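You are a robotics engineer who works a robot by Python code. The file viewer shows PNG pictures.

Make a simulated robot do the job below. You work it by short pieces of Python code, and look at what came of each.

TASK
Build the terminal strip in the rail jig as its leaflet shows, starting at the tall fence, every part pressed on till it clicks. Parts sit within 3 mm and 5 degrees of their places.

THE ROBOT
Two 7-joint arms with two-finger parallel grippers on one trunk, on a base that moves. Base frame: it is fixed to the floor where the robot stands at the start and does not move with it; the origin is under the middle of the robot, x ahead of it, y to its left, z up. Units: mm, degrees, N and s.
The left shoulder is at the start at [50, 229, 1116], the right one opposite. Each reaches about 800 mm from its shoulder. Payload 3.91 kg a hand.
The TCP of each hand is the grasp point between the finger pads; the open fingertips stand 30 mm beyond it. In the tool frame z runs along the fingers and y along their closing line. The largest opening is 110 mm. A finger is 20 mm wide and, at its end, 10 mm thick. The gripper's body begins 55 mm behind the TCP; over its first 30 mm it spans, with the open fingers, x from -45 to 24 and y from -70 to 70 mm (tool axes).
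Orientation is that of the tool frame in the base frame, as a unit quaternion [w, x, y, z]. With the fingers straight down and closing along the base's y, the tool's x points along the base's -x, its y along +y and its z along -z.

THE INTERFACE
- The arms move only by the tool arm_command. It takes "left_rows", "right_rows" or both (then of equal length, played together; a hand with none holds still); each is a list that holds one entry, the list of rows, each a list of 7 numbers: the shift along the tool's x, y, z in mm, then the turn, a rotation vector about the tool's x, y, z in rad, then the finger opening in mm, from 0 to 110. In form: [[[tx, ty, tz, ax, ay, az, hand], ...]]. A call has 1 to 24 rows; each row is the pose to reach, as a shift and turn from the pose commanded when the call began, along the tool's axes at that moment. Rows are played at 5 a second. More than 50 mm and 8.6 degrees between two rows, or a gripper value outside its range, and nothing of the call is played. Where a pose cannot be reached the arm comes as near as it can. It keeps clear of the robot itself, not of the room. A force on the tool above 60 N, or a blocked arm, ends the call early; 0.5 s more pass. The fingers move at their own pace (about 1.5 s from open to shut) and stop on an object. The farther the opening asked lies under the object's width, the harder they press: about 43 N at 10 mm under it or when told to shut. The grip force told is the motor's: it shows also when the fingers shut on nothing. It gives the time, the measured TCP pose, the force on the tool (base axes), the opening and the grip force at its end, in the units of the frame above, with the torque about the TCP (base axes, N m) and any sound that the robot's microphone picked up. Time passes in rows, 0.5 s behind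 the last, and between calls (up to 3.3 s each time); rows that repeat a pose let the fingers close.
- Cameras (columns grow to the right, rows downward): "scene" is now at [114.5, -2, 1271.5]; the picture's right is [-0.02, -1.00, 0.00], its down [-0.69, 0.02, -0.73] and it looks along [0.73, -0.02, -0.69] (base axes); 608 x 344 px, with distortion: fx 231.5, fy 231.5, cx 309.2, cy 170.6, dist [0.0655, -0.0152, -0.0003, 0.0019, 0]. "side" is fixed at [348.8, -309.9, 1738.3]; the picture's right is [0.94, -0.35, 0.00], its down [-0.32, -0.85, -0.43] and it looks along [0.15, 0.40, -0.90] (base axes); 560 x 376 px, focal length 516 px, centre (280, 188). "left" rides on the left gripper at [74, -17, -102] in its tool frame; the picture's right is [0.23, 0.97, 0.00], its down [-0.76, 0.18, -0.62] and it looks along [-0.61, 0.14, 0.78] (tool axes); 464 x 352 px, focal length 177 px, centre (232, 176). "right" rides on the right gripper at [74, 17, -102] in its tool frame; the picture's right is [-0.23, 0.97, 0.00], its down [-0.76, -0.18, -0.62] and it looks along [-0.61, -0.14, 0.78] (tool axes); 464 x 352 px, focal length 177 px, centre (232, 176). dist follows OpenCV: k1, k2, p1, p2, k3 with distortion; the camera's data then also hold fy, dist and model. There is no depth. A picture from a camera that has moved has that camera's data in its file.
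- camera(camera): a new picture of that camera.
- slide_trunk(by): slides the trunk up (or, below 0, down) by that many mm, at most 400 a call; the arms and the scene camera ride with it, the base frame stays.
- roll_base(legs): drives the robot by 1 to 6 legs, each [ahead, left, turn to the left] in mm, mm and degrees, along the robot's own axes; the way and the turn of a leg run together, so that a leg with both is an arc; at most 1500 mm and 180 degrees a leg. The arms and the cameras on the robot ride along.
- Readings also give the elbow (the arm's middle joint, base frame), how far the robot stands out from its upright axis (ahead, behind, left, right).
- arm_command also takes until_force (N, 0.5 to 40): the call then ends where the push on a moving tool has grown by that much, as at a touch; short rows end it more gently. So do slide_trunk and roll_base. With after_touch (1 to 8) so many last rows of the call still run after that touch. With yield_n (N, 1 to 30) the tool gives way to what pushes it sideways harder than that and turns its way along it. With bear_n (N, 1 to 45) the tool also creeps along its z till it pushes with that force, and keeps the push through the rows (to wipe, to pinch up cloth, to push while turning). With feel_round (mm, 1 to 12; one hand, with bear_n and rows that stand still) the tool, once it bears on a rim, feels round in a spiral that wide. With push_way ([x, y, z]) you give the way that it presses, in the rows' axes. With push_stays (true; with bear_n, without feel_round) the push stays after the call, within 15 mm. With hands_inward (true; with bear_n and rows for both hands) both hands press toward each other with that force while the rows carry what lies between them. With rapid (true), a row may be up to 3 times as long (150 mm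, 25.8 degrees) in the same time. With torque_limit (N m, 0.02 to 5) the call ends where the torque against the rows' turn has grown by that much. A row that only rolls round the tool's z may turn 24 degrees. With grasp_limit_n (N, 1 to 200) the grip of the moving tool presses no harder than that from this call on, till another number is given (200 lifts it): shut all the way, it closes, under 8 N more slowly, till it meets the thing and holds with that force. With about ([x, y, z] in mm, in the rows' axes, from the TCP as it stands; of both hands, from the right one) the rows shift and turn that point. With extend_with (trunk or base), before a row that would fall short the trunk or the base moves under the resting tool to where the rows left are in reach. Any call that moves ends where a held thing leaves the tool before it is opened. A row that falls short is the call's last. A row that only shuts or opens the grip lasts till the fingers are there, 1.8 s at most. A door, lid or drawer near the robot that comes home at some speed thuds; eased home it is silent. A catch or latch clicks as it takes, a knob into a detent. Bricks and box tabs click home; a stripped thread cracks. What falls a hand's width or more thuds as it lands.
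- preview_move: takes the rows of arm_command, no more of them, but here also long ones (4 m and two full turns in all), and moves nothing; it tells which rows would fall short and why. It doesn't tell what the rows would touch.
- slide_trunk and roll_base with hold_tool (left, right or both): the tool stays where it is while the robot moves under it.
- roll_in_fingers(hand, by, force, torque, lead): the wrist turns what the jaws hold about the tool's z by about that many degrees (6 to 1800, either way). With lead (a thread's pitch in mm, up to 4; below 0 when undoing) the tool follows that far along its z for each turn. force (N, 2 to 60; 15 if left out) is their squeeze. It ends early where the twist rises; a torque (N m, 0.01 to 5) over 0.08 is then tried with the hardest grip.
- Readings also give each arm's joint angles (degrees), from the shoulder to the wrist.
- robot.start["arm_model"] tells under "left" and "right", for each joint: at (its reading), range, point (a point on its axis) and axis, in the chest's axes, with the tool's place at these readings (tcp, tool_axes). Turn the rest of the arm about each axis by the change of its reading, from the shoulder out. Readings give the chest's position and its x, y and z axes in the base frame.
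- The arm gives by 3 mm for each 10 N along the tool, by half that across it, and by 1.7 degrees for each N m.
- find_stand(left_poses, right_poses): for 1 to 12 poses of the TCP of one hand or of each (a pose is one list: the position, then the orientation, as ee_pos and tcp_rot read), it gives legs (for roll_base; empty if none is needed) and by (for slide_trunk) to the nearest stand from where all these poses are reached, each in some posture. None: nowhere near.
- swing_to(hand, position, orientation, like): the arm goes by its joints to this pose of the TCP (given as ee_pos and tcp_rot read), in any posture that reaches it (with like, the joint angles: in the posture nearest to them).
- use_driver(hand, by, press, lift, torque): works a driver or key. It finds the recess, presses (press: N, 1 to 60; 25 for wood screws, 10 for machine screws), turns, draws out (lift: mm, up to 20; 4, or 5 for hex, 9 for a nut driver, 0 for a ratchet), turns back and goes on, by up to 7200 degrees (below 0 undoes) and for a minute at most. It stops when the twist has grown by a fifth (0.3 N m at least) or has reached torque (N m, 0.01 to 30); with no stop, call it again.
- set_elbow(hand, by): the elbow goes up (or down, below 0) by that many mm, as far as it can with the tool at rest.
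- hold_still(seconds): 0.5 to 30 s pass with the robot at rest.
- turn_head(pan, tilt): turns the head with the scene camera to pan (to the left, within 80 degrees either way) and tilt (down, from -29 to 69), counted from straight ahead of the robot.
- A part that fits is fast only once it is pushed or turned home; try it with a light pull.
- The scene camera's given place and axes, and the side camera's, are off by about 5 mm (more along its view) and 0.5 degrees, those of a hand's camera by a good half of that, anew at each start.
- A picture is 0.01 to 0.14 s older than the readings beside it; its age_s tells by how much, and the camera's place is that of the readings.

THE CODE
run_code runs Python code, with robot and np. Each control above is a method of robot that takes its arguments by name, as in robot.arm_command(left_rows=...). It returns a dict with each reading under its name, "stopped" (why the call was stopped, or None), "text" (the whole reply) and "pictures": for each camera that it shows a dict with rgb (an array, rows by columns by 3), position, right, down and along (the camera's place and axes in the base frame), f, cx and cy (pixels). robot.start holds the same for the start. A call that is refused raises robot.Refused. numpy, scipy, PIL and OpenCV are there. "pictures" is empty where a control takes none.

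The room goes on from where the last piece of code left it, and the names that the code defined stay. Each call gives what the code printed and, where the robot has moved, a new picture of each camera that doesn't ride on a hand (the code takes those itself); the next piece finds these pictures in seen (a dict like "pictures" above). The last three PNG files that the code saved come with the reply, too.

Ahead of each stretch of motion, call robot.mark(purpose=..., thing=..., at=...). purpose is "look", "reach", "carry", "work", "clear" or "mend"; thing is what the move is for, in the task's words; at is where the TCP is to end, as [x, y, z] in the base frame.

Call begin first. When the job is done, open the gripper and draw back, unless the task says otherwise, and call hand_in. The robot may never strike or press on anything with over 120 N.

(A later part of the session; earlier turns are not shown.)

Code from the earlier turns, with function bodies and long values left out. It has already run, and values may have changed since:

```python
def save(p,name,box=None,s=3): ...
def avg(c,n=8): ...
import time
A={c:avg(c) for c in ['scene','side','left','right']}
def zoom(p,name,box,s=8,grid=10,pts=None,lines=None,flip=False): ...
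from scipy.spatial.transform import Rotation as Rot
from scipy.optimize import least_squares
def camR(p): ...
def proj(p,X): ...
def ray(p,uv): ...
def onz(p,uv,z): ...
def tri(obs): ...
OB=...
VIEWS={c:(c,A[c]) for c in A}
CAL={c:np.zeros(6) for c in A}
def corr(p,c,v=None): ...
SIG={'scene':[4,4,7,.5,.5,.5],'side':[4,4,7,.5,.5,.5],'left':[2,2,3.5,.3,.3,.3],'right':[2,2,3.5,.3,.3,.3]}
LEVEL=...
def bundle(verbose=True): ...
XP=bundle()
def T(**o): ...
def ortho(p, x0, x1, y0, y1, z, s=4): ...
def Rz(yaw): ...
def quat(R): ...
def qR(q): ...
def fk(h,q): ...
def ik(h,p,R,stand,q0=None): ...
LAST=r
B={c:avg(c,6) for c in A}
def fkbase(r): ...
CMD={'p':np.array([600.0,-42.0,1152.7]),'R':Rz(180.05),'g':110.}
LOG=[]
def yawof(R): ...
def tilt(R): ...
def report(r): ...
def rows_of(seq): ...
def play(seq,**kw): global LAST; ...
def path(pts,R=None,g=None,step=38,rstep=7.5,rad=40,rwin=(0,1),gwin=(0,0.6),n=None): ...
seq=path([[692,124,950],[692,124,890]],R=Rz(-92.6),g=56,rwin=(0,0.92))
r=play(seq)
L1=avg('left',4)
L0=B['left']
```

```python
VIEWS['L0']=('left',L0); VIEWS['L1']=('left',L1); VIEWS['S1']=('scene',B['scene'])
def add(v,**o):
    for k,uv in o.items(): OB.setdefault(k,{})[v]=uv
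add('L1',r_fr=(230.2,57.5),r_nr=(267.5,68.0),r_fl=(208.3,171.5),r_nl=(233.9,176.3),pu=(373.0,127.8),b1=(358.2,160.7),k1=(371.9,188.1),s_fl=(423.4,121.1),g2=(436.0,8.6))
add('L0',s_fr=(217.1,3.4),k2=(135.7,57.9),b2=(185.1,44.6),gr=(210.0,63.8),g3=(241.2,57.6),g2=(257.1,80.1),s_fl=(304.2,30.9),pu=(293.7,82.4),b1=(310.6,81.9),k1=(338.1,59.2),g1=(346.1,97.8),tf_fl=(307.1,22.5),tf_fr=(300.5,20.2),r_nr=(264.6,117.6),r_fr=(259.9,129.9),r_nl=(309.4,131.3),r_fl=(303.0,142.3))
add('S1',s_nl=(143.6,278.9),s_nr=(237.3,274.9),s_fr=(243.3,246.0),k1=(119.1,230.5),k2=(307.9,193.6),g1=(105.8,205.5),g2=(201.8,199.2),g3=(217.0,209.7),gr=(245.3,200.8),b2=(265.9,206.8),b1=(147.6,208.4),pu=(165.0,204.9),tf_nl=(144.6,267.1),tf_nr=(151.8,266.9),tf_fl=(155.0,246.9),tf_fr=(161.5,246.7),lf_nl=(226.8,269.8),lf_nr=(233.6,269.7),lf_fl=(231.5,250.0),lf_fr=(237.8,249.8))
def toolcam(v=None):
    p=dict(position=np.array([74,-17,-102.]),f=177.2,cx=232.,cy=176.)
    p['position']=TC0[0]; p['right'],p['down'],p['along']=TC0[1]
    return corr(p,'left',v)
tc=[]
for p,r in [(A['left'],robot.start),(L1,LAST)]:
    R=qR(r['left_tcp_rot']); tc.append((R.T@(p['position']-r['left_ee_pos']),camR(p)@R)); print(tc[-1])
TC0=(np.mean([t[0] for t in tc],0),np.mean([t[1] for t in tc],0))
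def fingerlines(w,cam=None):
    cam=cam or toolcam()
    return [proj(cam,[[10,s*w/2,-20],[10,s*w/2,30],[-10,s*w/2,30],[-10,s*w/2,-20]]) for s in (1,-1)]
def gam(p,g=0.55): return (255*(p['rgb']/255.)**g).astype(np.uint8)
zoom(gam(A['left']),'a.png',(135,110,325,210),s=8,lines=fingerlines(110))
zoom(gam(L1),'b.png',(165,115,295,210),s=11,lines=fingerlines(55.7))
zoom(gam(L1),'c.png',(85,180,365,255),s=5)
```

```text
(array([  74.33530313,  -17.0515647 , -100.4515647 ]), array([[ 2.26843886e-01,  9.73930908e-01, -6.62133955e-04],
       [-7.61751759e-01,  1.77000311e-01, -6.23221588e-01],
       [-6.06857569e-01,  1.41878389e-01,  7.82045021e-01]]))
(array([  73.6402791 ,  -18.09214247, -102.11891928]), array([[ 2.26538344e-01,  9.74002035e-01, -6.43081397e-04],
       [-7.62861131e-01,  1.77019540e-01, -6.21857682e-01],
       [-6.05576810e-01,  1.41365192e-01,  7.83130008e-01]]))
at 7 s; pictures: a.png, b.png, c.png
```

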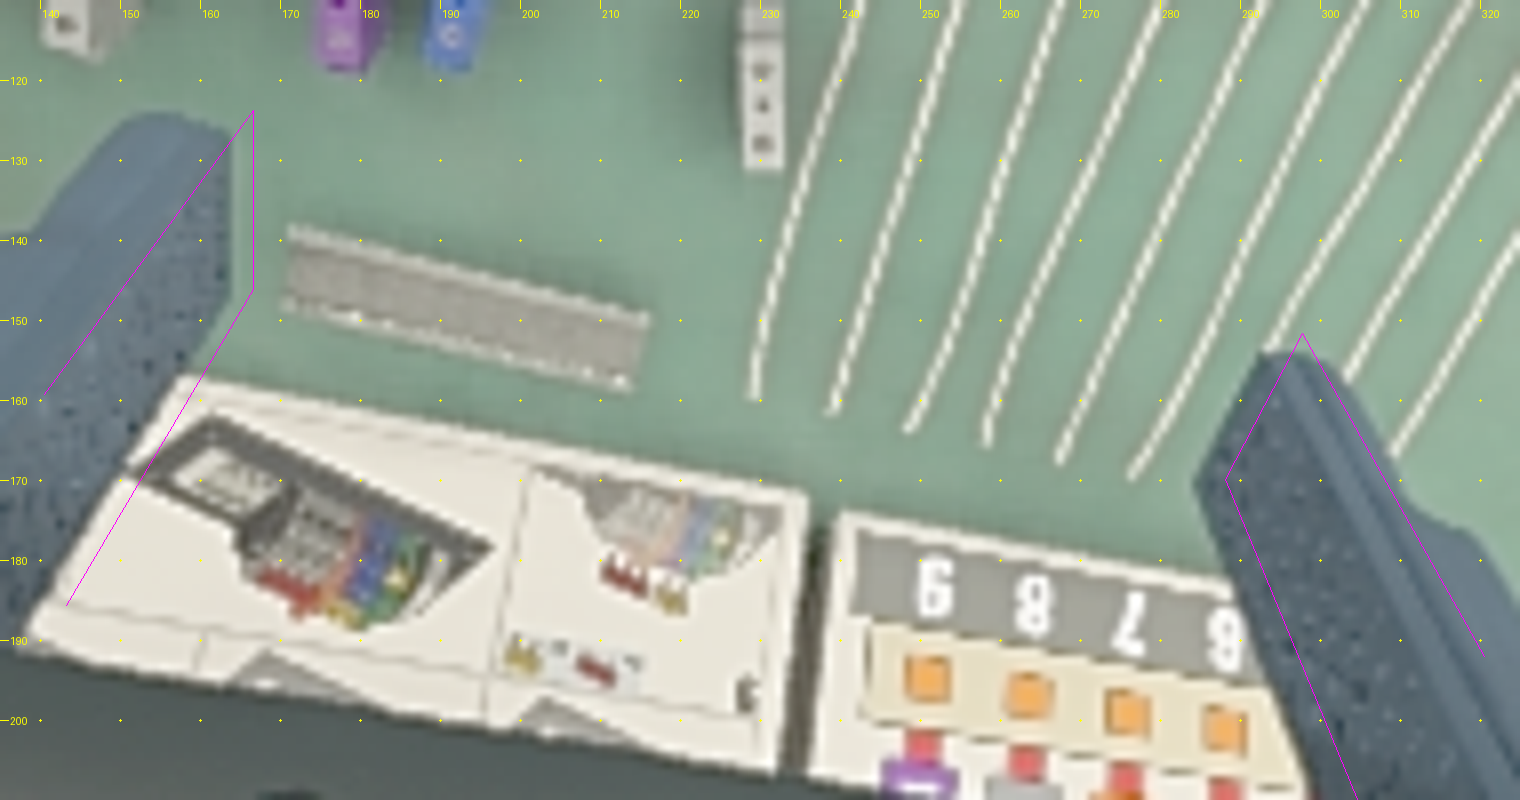

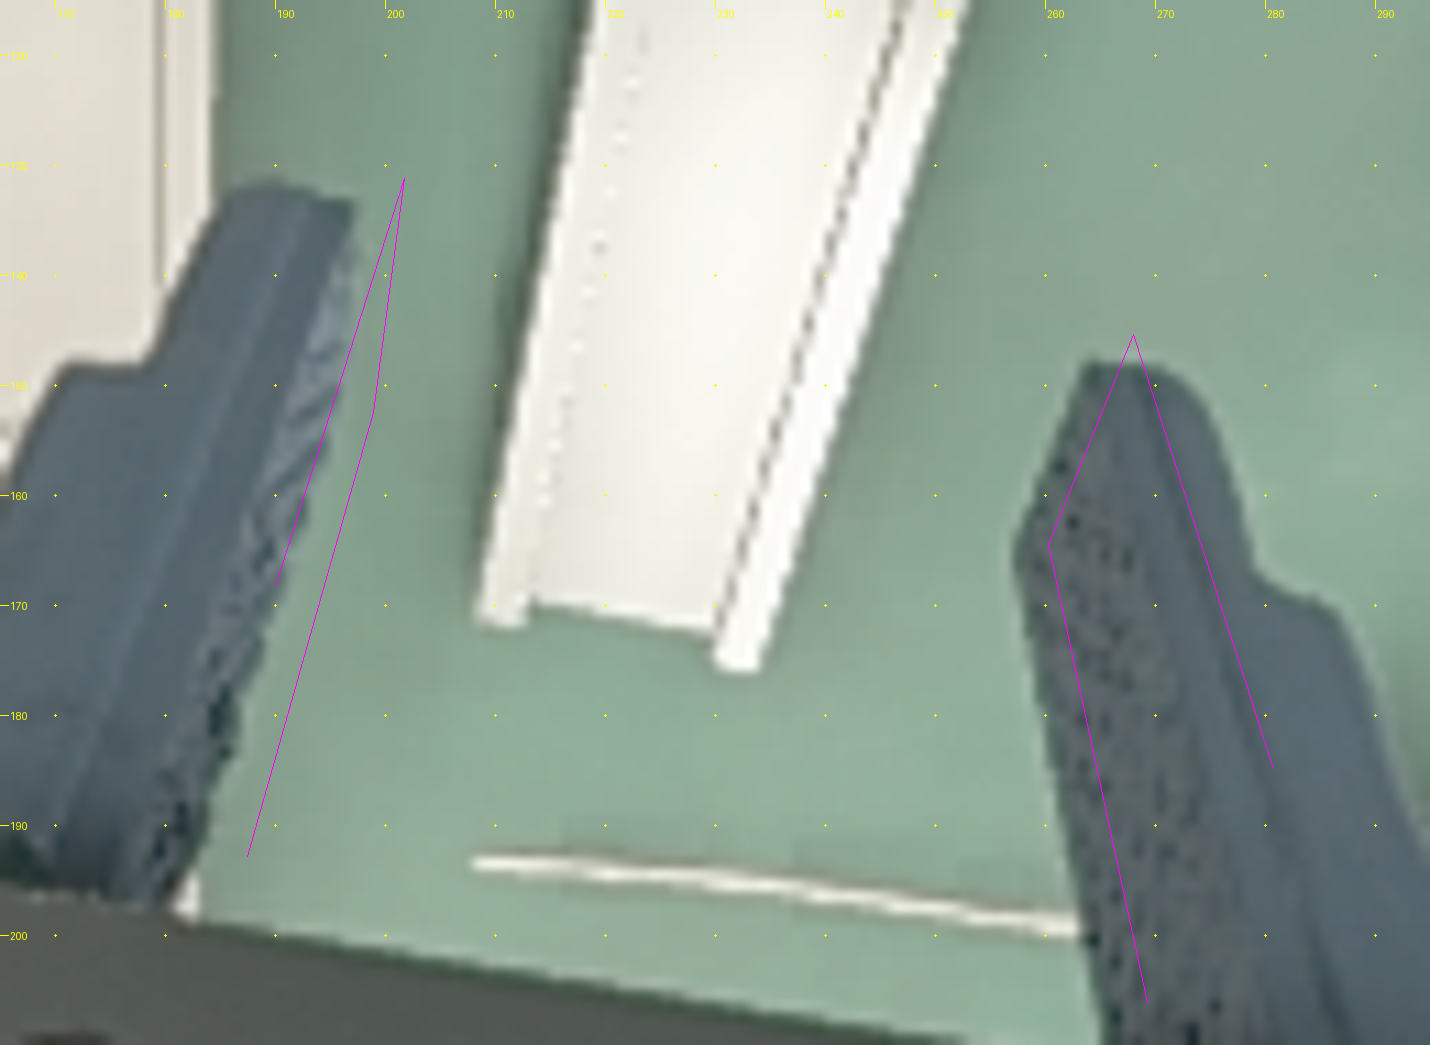

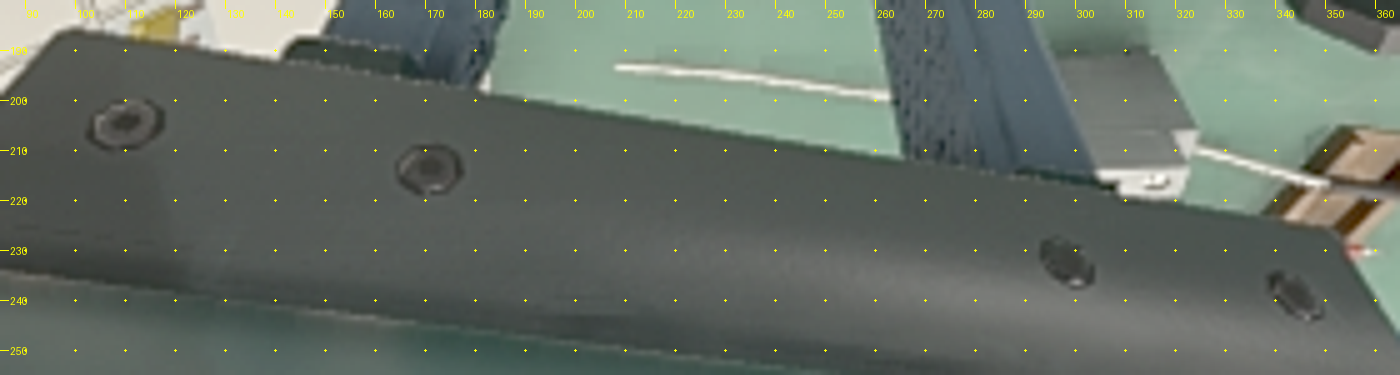

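```python
print(LAST['pictures'].keys(), robot.camera(camera='left').keys())
for c,p in LAST['pictures'].items(): print(c,p['position'],p['along'])
print(robot.camera(camera='left')['pictures']['left']['position'])
a=np.radians(13.1); e=np.arcsin(0.6225)
TC0=(np.array([74,-17.2,-102.]),np.array([[np.sin(a),np.cos(a),0],[-np.cos(a)*np.cos(e),np.sin(a)*np.cos(e),-np.sin(e)],[-np.cos(a)*np.sin(e),np.sin(a)*np.sin(e),np.cos(e)]]))
FO=[(1,-110/2,(163.6,126.6)),(-1,-110/2,(163.8,147.3)),(1,110/2,(292.8,153.8)),(-1,110/2,(284.0,170.4)),
    (1,-55.7/2,(197.3,133.2)),(1,55.7/2,(263.6,147.6)),(-1,55.7/2,(256.9,165.2))]
SO=[(0,-1,(110.3,204.5)),(1,-1,(171.0,213.7)),(1,1,(298.5,232.4)),(0,1,(344.0,239.1))]
DV={}
EX=np.array([9.3,30,24,-65,46,28])
def vcam(v,C=None,d=None):
    c,p=VIEWS[v]; return corr(corr(p,c,DV.get(v,np.zeros(6)) if d is None else d),c,None if C is None else C[c])
def bundle(verbose=True,show=None):
    global EX
    names=[k for k in OB if len(OB[k])>1]; cams=list(CAL); vs=[v for v in VIEWS if v!='side']
    X0=[tri([(vcam(v),uv) for v,uv in OB[k].items()])[0] for k in names]
    n0=24+6+6*len(vs)
    def f(x):
        C={c:x[6*i:6*i+6] for i,c in enumerate(cams)}; ex=x[24:30]
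        D={v:x[30+6*i:36+6*i] for i,v in enumerate(vs)}
        X=dict(zip(names,x[n0:].reshape(-1,3)))
        r=[C[c]/SIG[c] for c in cams]+[D[v]/[.6,.6,.6,.1,.1,.1] for v in vs]
        r.append((ex-[9.5,30,24,-65,46,28])/[1,.5,2,10,20,20])
        tcm=toolcam(C['left'])
        r.append(((proj(tcm,[[s*ex[0],y,ex[1]] for s,y,_ in FO])-[o[2] for o in FO])/0.4).ravel())
        r.append(((proj(tcm,[[ex[2],s*ex[4+i],ex[3]] for i,s,_ in SO])-[o[2] for o in SO])/0.5).ravel())
        for v in VIEWS:
            ks=[k for k in names if v in OB[k]]
            if ks:
                e=((proj(vcam(v,C,D.get(v)),[X[k] for k in ks])-np.array([OB[k][v] for k in ks]))/0.25).ravel()
                r.append(e/(1+e*e/4)**.25)
        for L in LEVEL:
            z=np.array([X[k][2] for k in L]); r.append((z-z.mean())/0.1)
        return np.concatenate(r)
    s=least_squares(f,np.r_[np.concatenate([CAL[c] for c in cams]),EX,np.concatenate([DV.get(v,np.zeros(6)) for v in vs]),np.ravel(X0)],max_nfev=15)
    for i,c in enumerate(cams): CAL[c]=s.x[6*i:6*i+6]
    for i,v in enumerate(vs): DV[v]=s.x[30+6*i:36+6*i]
    EX=s.x[24:30]
    X=dict(zip(names,s.x[n0:].reshape(-1,3)))
    sd=np.sqrt(np.diag(np.linalg.inv(s.jac.T@s.jac)))
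    if verbose:
        print('cost',s.cost,len(s.fun)-len(s.x),'EX',EX.round(1))
        for i,c in enumerate(cams): print(c,CAL[c].round(2),sd[6*i:6*i+6].round(2))
        for v in vs: print('  view',v,DV[v].round(2))
        for i,k in enumerate(names):
            if show is None or k.startswith(show): print(k,X[k].round(1),sd[n0+3*i:n0+3+3*i].round(1),'maxerr %.1f'%max(np.abs(proj(vcam(v),X[k])[0]-uv).max() for v,uv in OB[k].items()))
    return X
np.set_printoptions(suppress=True,linewidth=160)
t=time.time(); XP=bundle(); print(time.time()-t)
```

```text
dict_keys([]) dict_keys(['stopped', 'text', 'taken', 'pictures'])
[705.6  47.7 991.6]
cost 68.00564881063411 246 EX [  9.5  30.   23.  -62.4  45.   24.7]
scene [-6.11  1.43  6.18  0.17  0.01  0.14] [1.29 1.7  1.25 0.17 0.13 0.11]
side [ 0.46 -2.51  2.84 -0.18 -0.   -0.12] [2.73 2.49 1.8  0.14 0.16 0.12]
left [ 3.18 -0.57 -2.35 -0.04  0.23  0.11] [0.3  0.46 0.56 0.13 0.1  0.08]
right [ 0.15 -0.71 -4.95 -0.06 -0.06  0.26] [1.34 1.54 1.31 0.19 0.17 0.14]
  view scene [ 0.25  0.09 -0.23 -0.    0.01  0.01]
  view left [-0.01  0.46 -0.52  0.03  0.    0.05]
  view right [ 0.01 -0.06 -0.15 -0.01 -0.01  0.03]
  view L0 [ 0.11 -0.67  0.35 -0.08 -0.01  0.04]
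  view L1 [-0.31 -0.28 -0.19  0.01  0.04 -0.05]
  view S1 [-0.38 -0.06  0.28  0.01 -0.01 -0.  ]
s_nl [425.5  78.7 804.3] [0.7 0.6 1. ] maxerr 0.3
s_fl [485.4  78.7 804.3] [0.7 0.6 1. ] maxerr 0.1
s_nr [426.1 -95.1 804.2] [0.8 0.7 1. ] maxerr 0.2
s_fr [485.9 -95.  804.2] [0.8 0.7 1. ] maxerr 0.3
g1 [571.8 210.1 844.2] [0.7 0.6 1. ] maxerr 0.3
g2 [583.3   9.4 844.3] [0.7 0.5 0.9] maxerr 0.3
g3 [553.  -33.  844.2] [0.7 0.6 1. ] maxerr 0.2
k1 [512.8 155.1 835.7] [0.6 0.6 1. ] maxerr 0.2
k2 [ 601.8 -236.   835.7] [0.9 0.9 1. ] maxerr 0.3
b1 [561.3 118.4 844.2] [0.6 0.5 1. ] maxerr 0.2
b2 [ 557.7 -140.4  844.2] [0.8 0.7 1. ] maxerr 0.2
pu [569.9  84.8 844.2] [0.6 0.5 1. ] maxerr 0.3
gr [577.2 -90.6 844.2] [0.7 0.6 1. ] maxerr 0.3
tf_nl [435.5  70.  831. ] [0.7 0.6 1. ] maxerr 0.5
tf_nr [435.3  56.8 831. ] [0.7 0.6 1. ] maxerr 0.7
tf_fl [475.8  70.1 831. ] [0.7 0.6 1. ] maxerr 0.5
tf_fr [475.6  57.  831. ] [0.7 0.6 1. ] maxerr 0.4
lf_nl [435.5 -73.2 806.8] [0.8 0.7 1. ] maxerr 0.2
lf_nr [435.4 -86.4 806.8] [0.8 0.7 1. ] maxerr 0.3
lf_fl [475.9 -73.8 806.8] [0.8 0.7 1. ] maxerr 0.4
lf_fr [476.2 -86.5 806.8] [0.8 0.7 1. ] maxerr 0.4
r_nl [673.6 191.6 804.5] [0.7 0.7 1.2] maxerr 0.9
r_fl [708.7 190.1 804.5] [0.7 0.7 1.2] maxerr 0.3
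r_nr [667.3  61.7 804.4] [0.6 0.5 1.2] maxerr 0.7
r_fr [702.4  60.2 804.5] [0.7 0.6 1.2] maxerr 0.2
1.4403817653656006
at 7 s; pictures: none, as the robot has not moved
```

```python
c1=vcam('L1')
def onplane(p,uv,P0,n):
    d=ray(p,uv); n=np.array(n,float); return p['position']+d*np.dot(np.array(P0)-p['position'],n)/np.dot(d,n)
n=XP['r_nl']-XP['r_nr']; n/=np.linalg.norm(n)
for uv in [(214,169.8),(229,172.4)]: print('rail floor',onplane(c1,uv,(XP['r_nl']+XP['r_fl'])/2,n).round(1))
def rect(cam,uvs,z):
    Q=np.array([onz(cam,uv,z) for uv in uvs]); d=(Q[1]-Q[0]+Q[2]-Q[3])/2; e=(Q[3]-Q[0]+Q[2]-Q[1])/2
    a=(np.degrees(np.arctan2(d[1],d[0]))+90)%180-90
    print('centre',Q.mean(0).round(1),'len %.1f wid %.1f yaw %.1f'%(np.linalg.norm(d),np.linalg.norm(e),a)); return Q.mean(0),a
def local(cam,uvs,c,a,off):
    R=Rot.from_euler('z',a,degrees=True).as_matrix()
    for uv in uvs:
        X=onplane(cam,uv,c+R[:,1]*off,R[:,1]); l=R.T@(X-c); print('   ',uv,'along %.1f z %.1f'%(l[0],X[2]))
c,a=rect(c1,[(357,117.8),(396.3,124.6),(387,137.5),(349.5,130.7)],844.2)
local(c1,[(343.3,111.5),(350,113),(329,100.5),(393.5,121.3),(369.5,108.3)],c,a,-6)
c,a=rect(c1,[(346.3,150.8),(378,160.3),(369,170.2),(338.3,160.9)],844.2)
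local(c1,[(335,142.8),(340.7,144.8),(323.5,129.3),(376,156)],c,a,-6)
Q=[onz(c1,uv,844.2) for uv in [(403.6,9.2),(449.2,32)]]; d=Q[0]-Q[1]; a=np.degrees(np.arctan2(d[1],d[0])); print('g2',Q,a)
local(c1,[(381.7,7.3),(391,11),(357,11.5),(356,13),(360,15.8),(365,15.8),(400,32.5),(398,33.3),(401,35),(440,36)],(Q[0]+Q[1])/2,a,0)
c,a=rect(c1,[(362.3,185.0),(383.8,184.7),(380.3,190.6),(359.8,191.1)],835.0)
local(c1,[(346.8,178.5),(338.3,167.6),(386.5,177.3),(374,166),(342,167.3)],c,a,-4.5)
print('jig plate corner', [onplane(c1,uv,XP['s_fl']+[0,8,0],[0,1,0]).round(1) for uv in [(406,124),(409,126)]])
print('wire end',tri([(c1,(208.5,193.4)),(vcam('L0'),(318,143.5)),(vcam('side'),(345,111)),(vcam('left'),(229,159.7))]))
```

```text
rail floor [701.5 190.3 798.5]
rail floor [680.6 191.4 798. ]
centre [570.2  84.9 844.2] len 37.3 wid 12.0 yaw 0.9
    (343.3, 111.5) along 24.9 z 831.7
    (350, 113) along 18.9 z 832.7
    (329, 100.5) along 22.1 z 795.4
    (393.5, 121.3) along -24.1 z 833.8
    (369.5, 108.3) along -24.9 z 796.1
centre [561.4 118.4 844.2] len 37.8 wid 12.4 yaw -6.7
    (335, 142.8) along 24.8 z 831.2
    (340.7, 144.8) along 18.3 z 831.8
    (323.5, 129.3) along 22.0 z 796.2
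    (376, 156) along -25.9 z 832.1
g2 [array([602.39641708,  13.22963661, 844.2       ]), array([564.88208623,  17.2863698 , 844.2       ])] -6.171880793074082
    (381.7, 7.3) along 25.6 z 832.2
    (391, 11) along 19.1 z 833.4
    (357, 11.5) along 26.4 z 803.7
    (356, 13) along 24.5 z 799.4
    (360, 15.8) along 19.1 z 797.2
    (365, 15.8) along 17.9 z 802.5
    (400, 32.5) along -18.1 z 801.8
    (398, 33.3) along -19.8 z 797.7
    (401, 35) along -23.7 z 797.0
    (440, 36) along -26.0 z 831.9
centre [512.9 155.  835. ] len 24.8 wid 9.7 yaw 12.1
    (346.8, 178.5) along 24.4 z 821.9
    (338.3, 167.6) along 24.1 z 798.7
    (386.5, 177.3) along -24.7 z 821.1
    (374, 166) along -24.4 z 796.8
    (342, 167.3) along 18.9 z 798.2
jig plate corner [array([492.4,  86.7, 795.9]), array([494.4,  86.7, 802.5])]
wire end (array([704.36221586, 235.72154608, 799.37511046]), [array([-0.1,  0.2]), array([-0.3, -0.3]), array([-0.2, -0.1]), array([0.1, 0.2])])
at 7 s; pictures: none, as the robot has not moved
```

```python
CMD['p']=np.array([691.1,122.1,889.6]); CMD['R']=Rz(-92.47)
SN={}
def snap(name,n=3):
    p=avg('left',n); R=camR(p).T@TC0[1]; t=p['position']-R@TC0[0]
    pe=np.array(LAST['left_ee_pos']); Re=qR(LAST['left_tcp_rot'])
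    tm=(t+pe)/2; Rm=Rot.from_matrix([R,Re]).mean().as_matrix()
    print(name,'cam-tcp',t.round(1),'mean',tm.round(1),'d',(tm-CMD['p']).round(1),'yaw %.2f'%yawof(Rm),'tilt',tilt(Rm).round(2))
    p['position']=tm+Rm@TC0[0]; p['right'],p['down'],p['along']=TC0[1]@Rm.T
    p['tcp']=tm; p['R']=Rm; p['cmd']=dict(CMD)
    VIEWS[name]=('left',p); SN[name]=p; return p
def hold(n=1,g=None): return [(CMD['p'],CMD['R'],CMD['g'] if g is None else g)]*n
robot.mark(purpose="reach",thing="rail",at=[688,125.9,830.3])
seq=path([[688.0,125.9,850],[688.0,125.9,830.3]],R=Rz(-92.75),g=46,step=16)
r=play(seq+[(seq[-1][0],seq[-1][1],46),(seq[-1][0],seq[-1][1],24)])
p=snap('L2'); zoom(p,'a.png',(150,0,330,215),s=5,lines=fingerlines(r['left_grip_width']))
```

```text
t 8.2 stopped None | pos [689.4 125.3 831.9] d [ 1.4 -0.6  1.6] fk d [-0.1  0.1  0.4] yaw -93.16 (cmd -92.75) tilt [ 0.16 -0.17] | F [0.0, -1.1, 1.8] T [0.01, 0.03, 0.0] grip 34.2 42.5
   >> left_mean force: [-0.49, -0.35, 2.38]
   >> left joints allow a turn about the tool's z of: [90.0, -250.0]
L2 cam-tcp [689.2 125.9 829.9] mean [689.3 125.6 830.9] d [ 1.3 -0.3  0.6] yaw -93.12 tilt [ 0.21 -0.17]
at 8 s; pictures: scene, side, a.png
```

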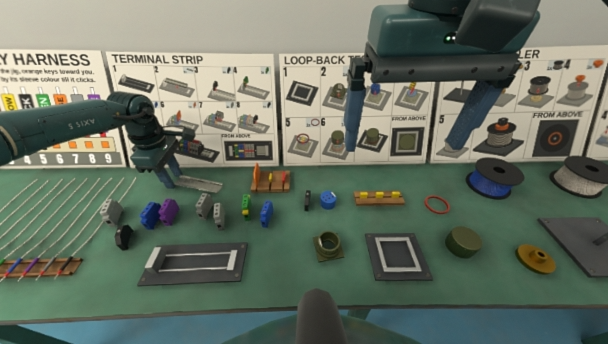

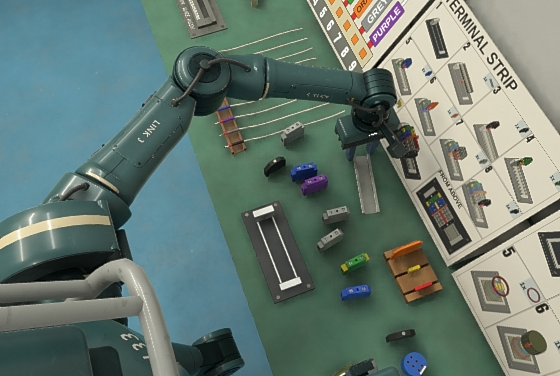

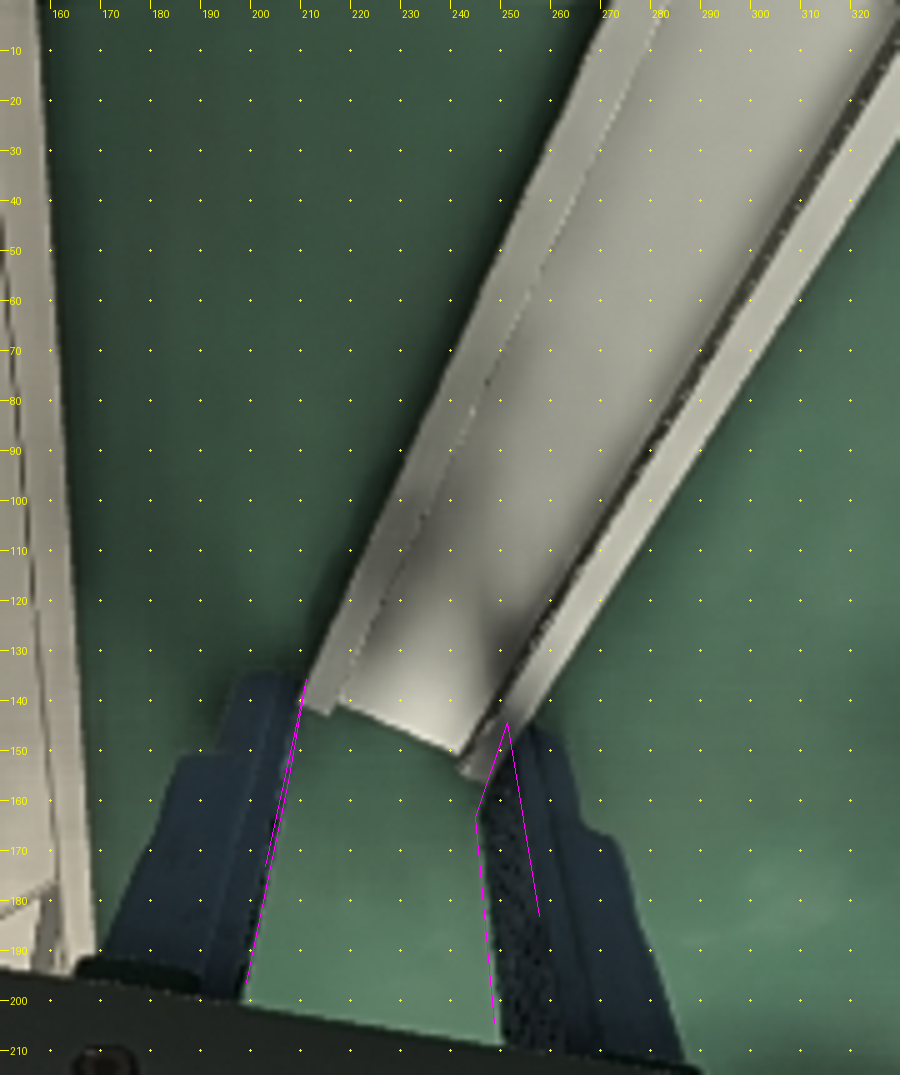

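```python
S=avg('side',4); Sc=avg('scene',4)
zoom(S,'a.png',(325,110,435,230),s=9)
zoom(Sc,'b.png',(130,130,260,215),s=10)
zoom(gam(SN['L2'],0.6),'c.png',(180,90,300,205),s=10)
c2=vcam('L2')
for uv in [(210.3,141),(247.8,156.5),(271.5,0),(330,27),(240,72),(280,108)]: print(uv,onz(c2,uv,804.5).round(1))
print(LAST['text'])
```

```text
(210.3, 141) [706.  117.5 804.5]
(247.8, 156.5) [672.8 126.5 804.5]
(271.5, 0) [682.4  30.6 804.5]
(330, 27) [646.8  35.3 804.5]
(240, 72) [692.1  65.6 804.5]
(280, 108) [659.4  82.7 804.5]
time: 8.2
left_ee_pos: [689.4, 125.3, 831.9]
left_tcp_rot: [0.0, -0.687, 0.726, -0.002]
left_contact_force: [0.0, -1.1, 1.8]
left_mean force: [-0.49, -0.35, 2.38]
left_wrist_torque: [0.01, 0.03, 0.0]
left_grip_width: 34.2
left_grasp_force: 42.5
left_joint angles: [87.7, 42.5, -106.4, 59.5, -82.0, 73.5, -76.8]
left_elbow: [404.3, 188.8, 1101.3]
right_ee_pos: [448.1, -344.6, 1131.2]
right_tcp_rot: [0.0, 0.002, 1.0, 0.0]
right_contact_force: [-0.6, 0.0, 0.5]
right_mean force: [0.17, 0.02, 0.07]
right_wrist_torque: [0.03, 0.0, 0.01]
right_grip_width: 110.2
right_grasp_force: 0.0
right_joint angles: [102.5, 31.9, -63.3, 113.2, -65.0, 115.1, -90.5]
right_elbow: [423.9, -615.0, 1182.9]
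left joints allow a turn about the tool's z of: [90.0, -250.0]
trunk travel left (down, up): [-336.0, 167.0]
robot x, y, heading: [116.9, -234.7, 0.0]
stands out: [632.0, 295.0, 489.0, 446.0]
chest position: [112.4, -235.0, 1117.4]
chest axes: [[1.0, -0.0025, 0.0001], [0.0025, 1.0, 0.0001], [-0.0001, -0.0001, 1.0]]
head pan, tilt: [-1.3, 43.4]
at 8 s; pictures: a.png, b.png, c.png
```

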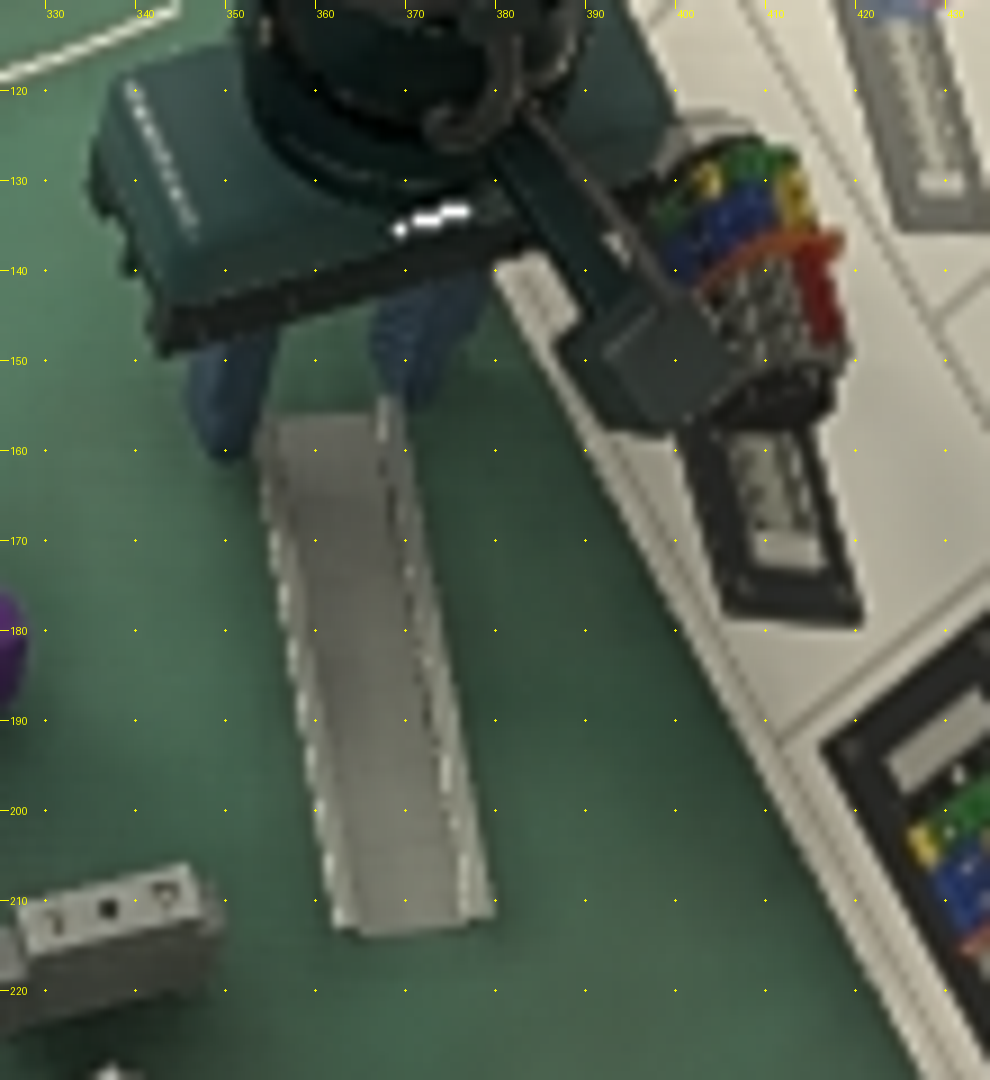

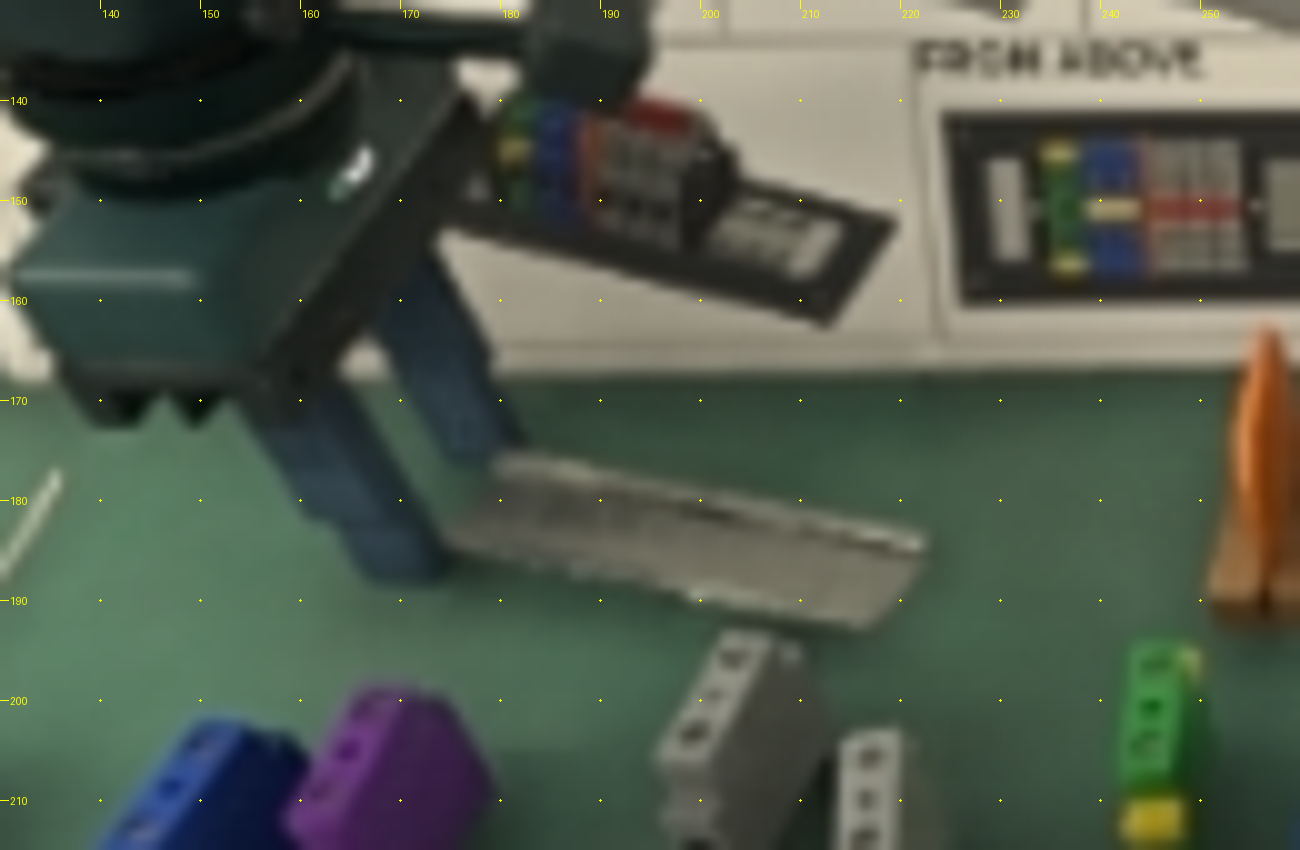

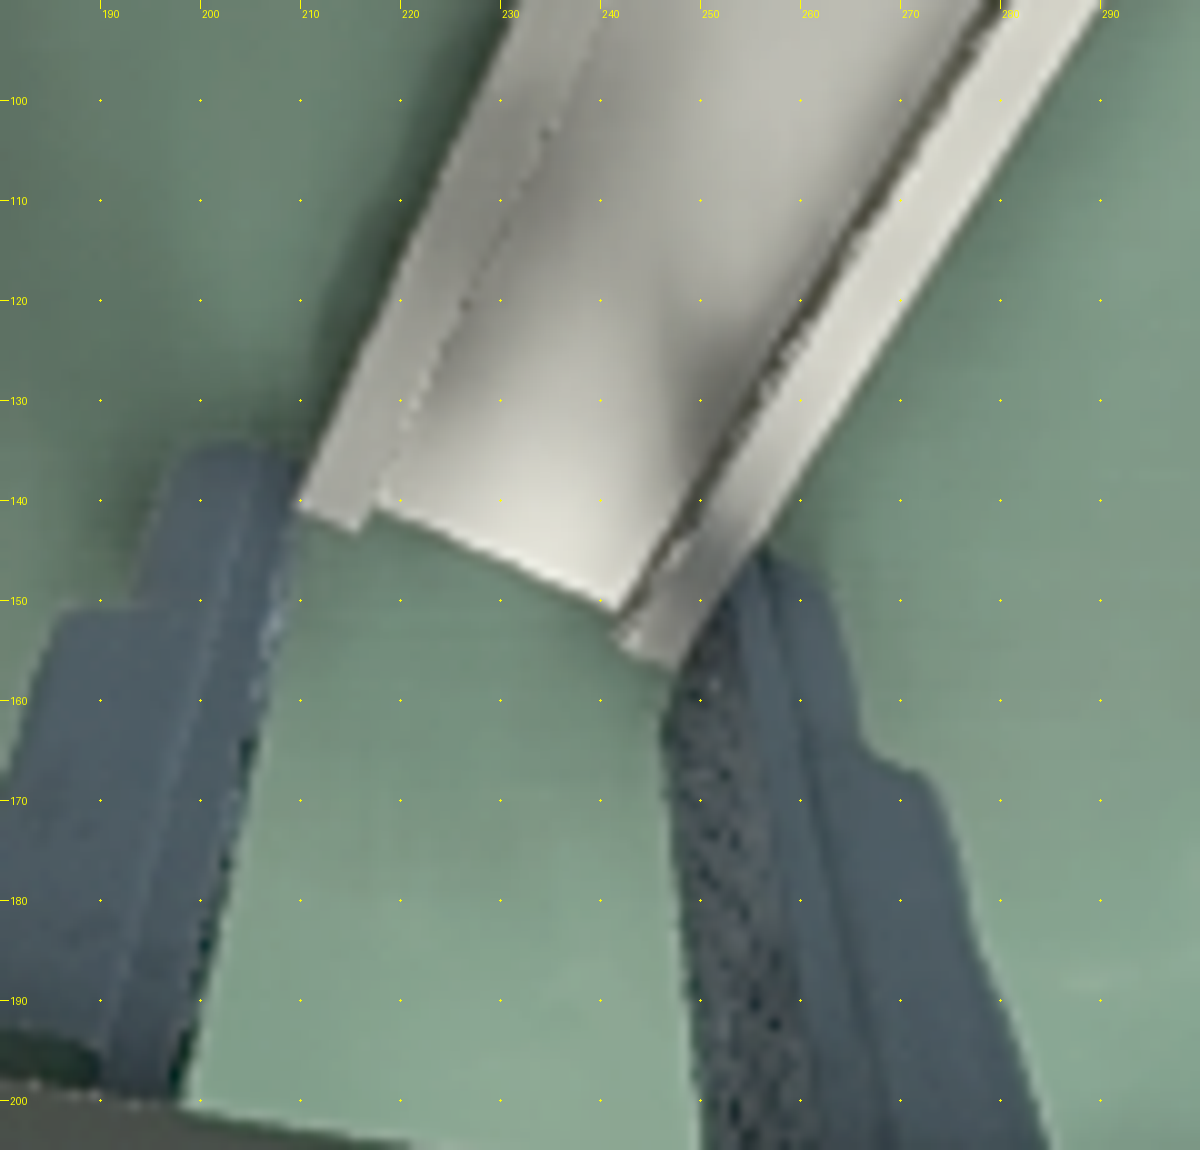

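```python
cs=corr(S,'side'); cc=corr(Sc,'scene')
for k,o in dict(nl=[(cs,(352.8,157.2)),(cc,(173.8,183.7)),(c2,(247.8,157))],fl=[(cs,(369.3,153.6)),(cc,(181,174.8)),(c2,(209.5,140.8))],nr=[(cs,(362,213.2)),(cc,(217,193.2))],fr=[(cs,(380,211.8)),(cc,(223,183.4))]).items():
    X,e=tri(o); print(k,X.round(1),e,[onz(c,uv,804.5).round(1) for c,uv in o])
# ribs: line positions as a function of assumed height
for z in (803,805,807,809):
    print(z,[ (v,[round(onz(vcam(v),uv,z)[0],1) for uv in uvs]) for v,uvs in dict(side=[(269,251.3),(284.2,246)],left=[(136,26.7),(136,44.8)],scene=[(310,217.4),(310,207.2)],S1=[(195,269),(195,254)],right=[(283,118),(283,129.5)]).items()])
save(SN['L2'],'a.png',s=3)
```

```text
nl [672.8 123.1 805.5] [array([ 0.4, -0.6]), array([-0.8,  0. ]), array([ 1. , -3.2])] [array([671.8, 122.5, 804.5]), array([673.7, 121.7, 804.5]), array([672.7, 127. , 804.5])]
fl [706.9 116.7 805.3] [array([0.2, 0.5]), array([-0.6, -0. ]), array([-0.3, -0.4])] [array([707.2, 118.2, 804.5]), array([707.6, 115.6, 804.5]), array([706.7, 117.4, 804.5])]
nr [638.3   1.2 802.6] [array([0.4, 0.5]), array([-0.5,  0. ])] [array([637.5,   1.9, 804.5]), array([636.7,  -1. , 804.5])]
fr [671.8  -7.7 804.2] [array([-0., -0.]), array([ 0., -0.])] [array([671.7,  -7.9, 804.5]), array([671.5,  -7.8, 804.5])]
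803 [('side', [np.float64(440.5), np.float64(471.2)]), ('left', [np.float64(440.9), np.float64(470.8)]), ('scene', [np.float64(442.3), np.float64(472.5)]), ('S1', [np.float64(441.0), np.float64(472.1)]), ('right', [np.float64(442.2), np.float64(472.7)])]
805 [('side', [np.float64(440.3), np.float64(470.9)]), ('left', [np.float64(440.7), np.float64(470.5)]), ('scene', [np.float64(440.9), np.float64(471.0)]), ('S1', [np.float64(440.0), np.float64(471.1)]), ('right', [np.float64(441.4), np.float64(471.7)])]
807 [('side', [np.float64(440.1), np.float64(470.6)]), ('left', [np.float64(440.6), np.float64(470.3)]), ('scene', [np.float64(439.5), np.float64(469.5)]), ('S1', [np.float64(439.1), np.float64(470.0)]), ('right', [np.float64(440.5), np.float64(470.7)])]
809 [('side', [np.float64(439.9), np.float64(470.4)]), ('left', [np.float64(440.4), np.float64(470.0)]), ('scene', [np.float64(438.1), np.float64(467.9)]), ('S1', [np.float64(438.2), np.float64(469.0)]), ('right', [np.float64(439.7), np.float64(469.7)])]
at 8 s; pictures: a.png
```

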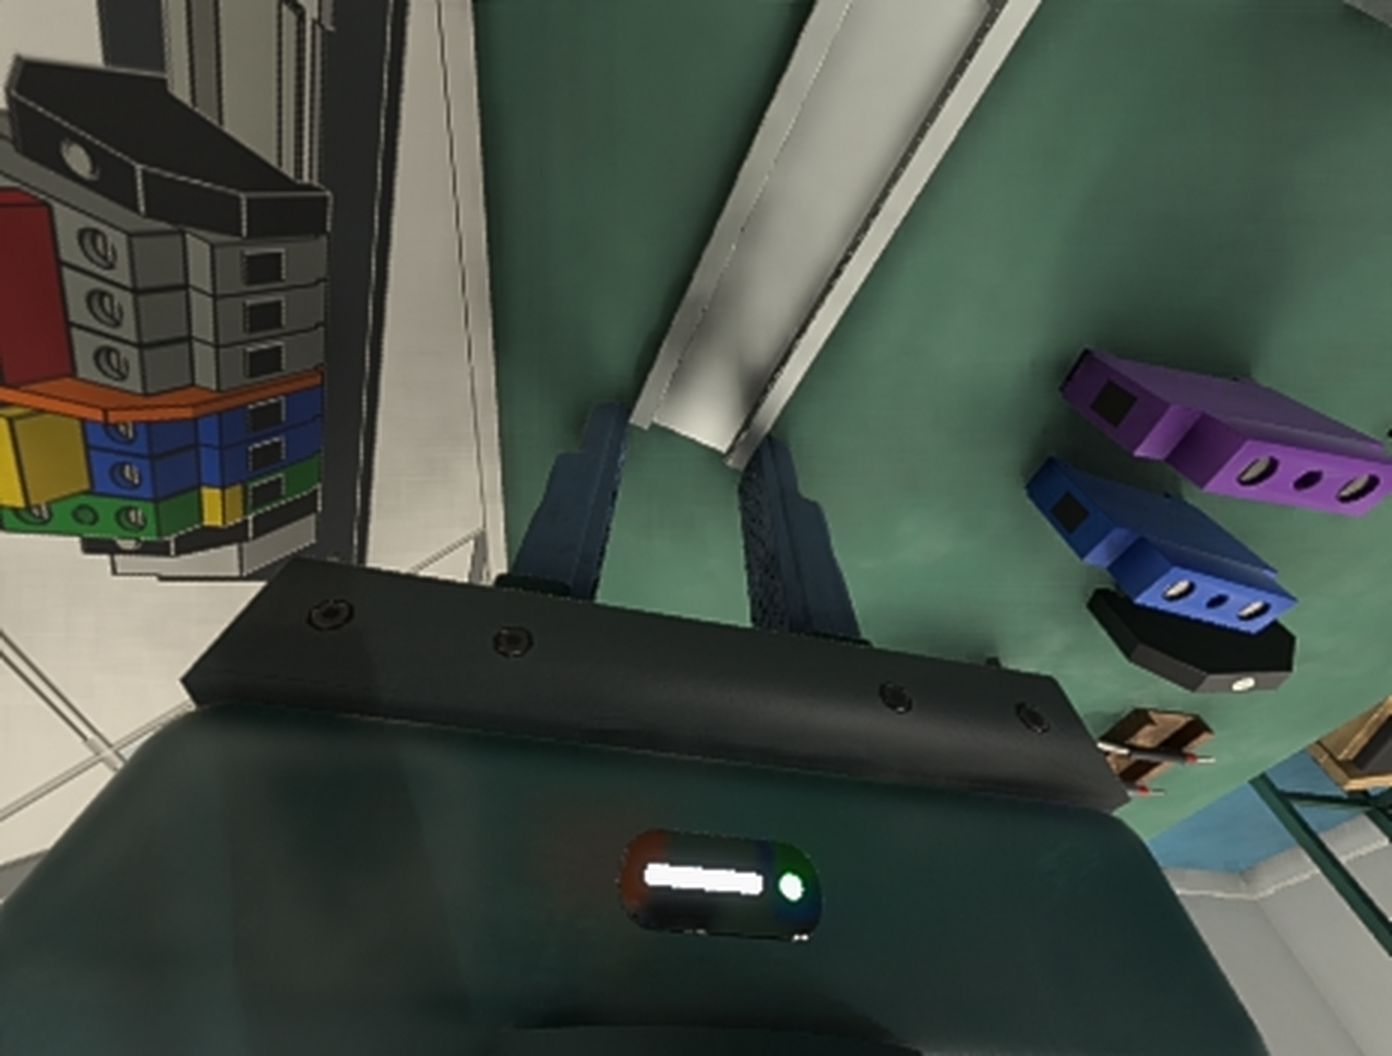

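```python
robot.mark(purpose="mend",thing="rail",at=[672.2,59.4,829.2])
r=play(hold(1,56))
p=snap('L3'); zoom(p,'a.png',(150,0,360,180),s=6,lines=[proj(vcam('L3'),[[706.7,117.4,804.5],[672.7,127,804.5],[637.7,1.8,804.5],[671.7,-7.8,804.5],[706.7,117.4,804.5]])])
```

```text
t 9.0 stopped None | pos [689.3 125.6 831.9] d [ 1.3 -0.3  1.6] fk d [-0.1  0.3  0.4] yaw -93.16 (cmd -92.75) tilt [ 0.16 -0.17] | F [0.3, -0.6, -0.1] T [-0.01, 0.01, 0.02] grip 55.9 0.1
   >> left_mean force: [-0.05, -0.03, 0.38]
   >> left joints allow a turn about the tool's z of: [90.0, -250.0]
L3 cam-tcp [689.  126.2 829.9] mean [689.2 125.9 830.9] d [1.2 0.  0.6] yaw -93.12 tilt [ 0.2  -0.16]
at 9 s; pictures: scene, side, a.png
```

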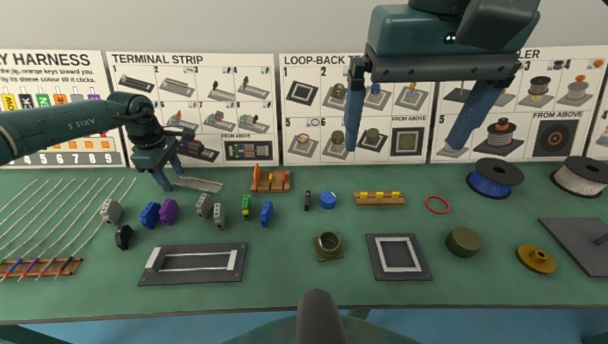

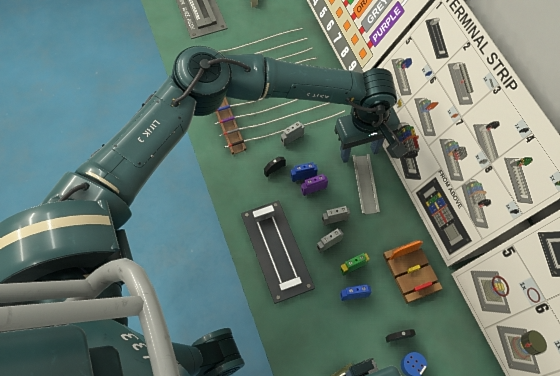

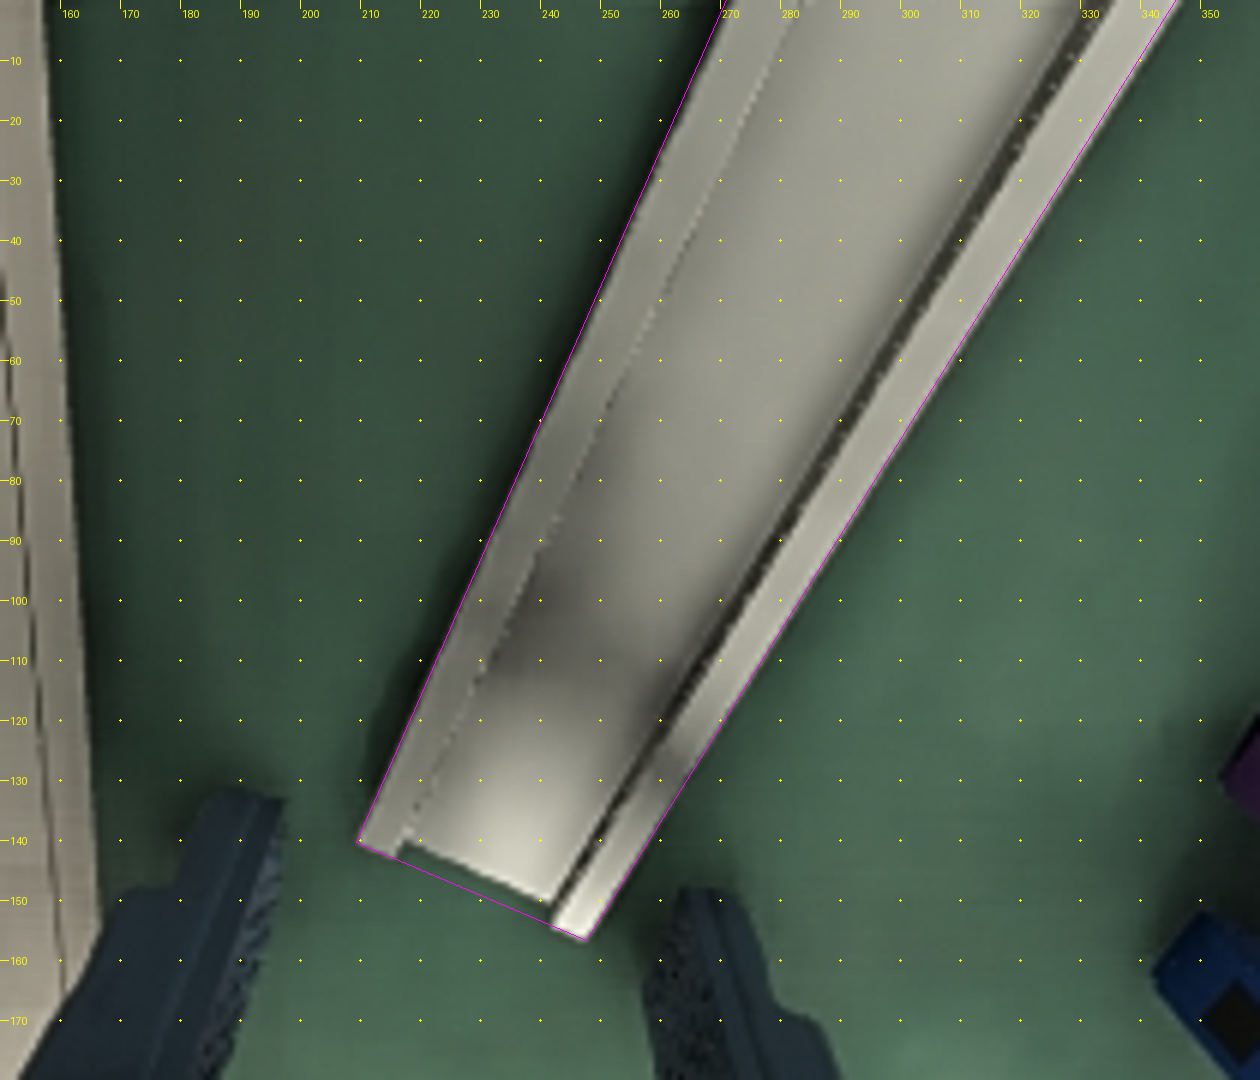

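```python
def tocmd(name,p,yaw,w=1.0):
    s=SN[name]; dy=(yawof(s['cmd']['R'])-yawof(s['R']))*w
    q=s['tcp']+w*(s['cmd']['p']-s['tcp'])+Rot.from_euler('z',dy,degrees=True).apply(np.array(p,float)-s['tcp'])
    return q,yaw+dy
q,yw=tocmd('L3',[672.2,59.6,829.3],-105.6); print(q,yw)
robot.mark(purpose="mend",thing="rail",at=[float(x) for x in q])
seq=path([(CMD['p']+q)/2+[0,0,4],q],R=Rz(yw),g=48,step=16,rwin=(0,.7),gwin=(.6,1))
r=play(seq)
p=snap('L4'); zoom(p,'a.png',(150,0,330,215),s=5,lines=fingerlines(r['left_grip_width']))
r=play(hold(1,0),grasp_limit_n=7.5)
p=snap('L5'); zoom(p,'b.png',(150,0,330,215),s=5,lines=fingerlines(r['left_grip_width']))
```

```text
[671.4561239   59.47169644 828.67806341] -105.23405844439439
t 10.6 stopped None | pos [674.1  59.5 831.1] d [2.6 0.  2.4] fk d [ 1.3 -0.2  1.9] yaw -105.53 (cmd -105.23) tilt [0.18 0.14] | F [1.2, 2.7, 6.5] T [0.08, 0.16, -0.08] grip 47.7 0.1
   >> left joints allow a turn about the tool's z of: [90.0, -250.0]
L4 cam-tcp [673.2  59.7 829.4] mean [673.7  59.6 830.2] d [2.2 0.1 1.6] yaw -105.53 tilt [0.17 0.21]
t 12.0 stopped None | pos [672.9  57.4 830.6] d [ 1.4 -2.1  1.9] fk d [ 0.3 -2.2  2.3] yaw -105.69 (cmd -105.23) tilt [-0.07  0.09] | F [0.7, 0.1, 4.9] T [0.02, 0.03, 0.0] grip 34.5 8.8
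   >> left_mean force: [-0.18, 1.26, 5.51]
   >> left joints allow a turn about the tool's z of: [90.0, -250.0]
L5 cam-tcp [673.9  58.5 829.9] mean [673.4  58.  830.3] d [ 2.  -1.5  1.6] yaw -105.66 tilt [0.01 0.14]
at 12 s; pictures: scene, side, a.png, b.png
```

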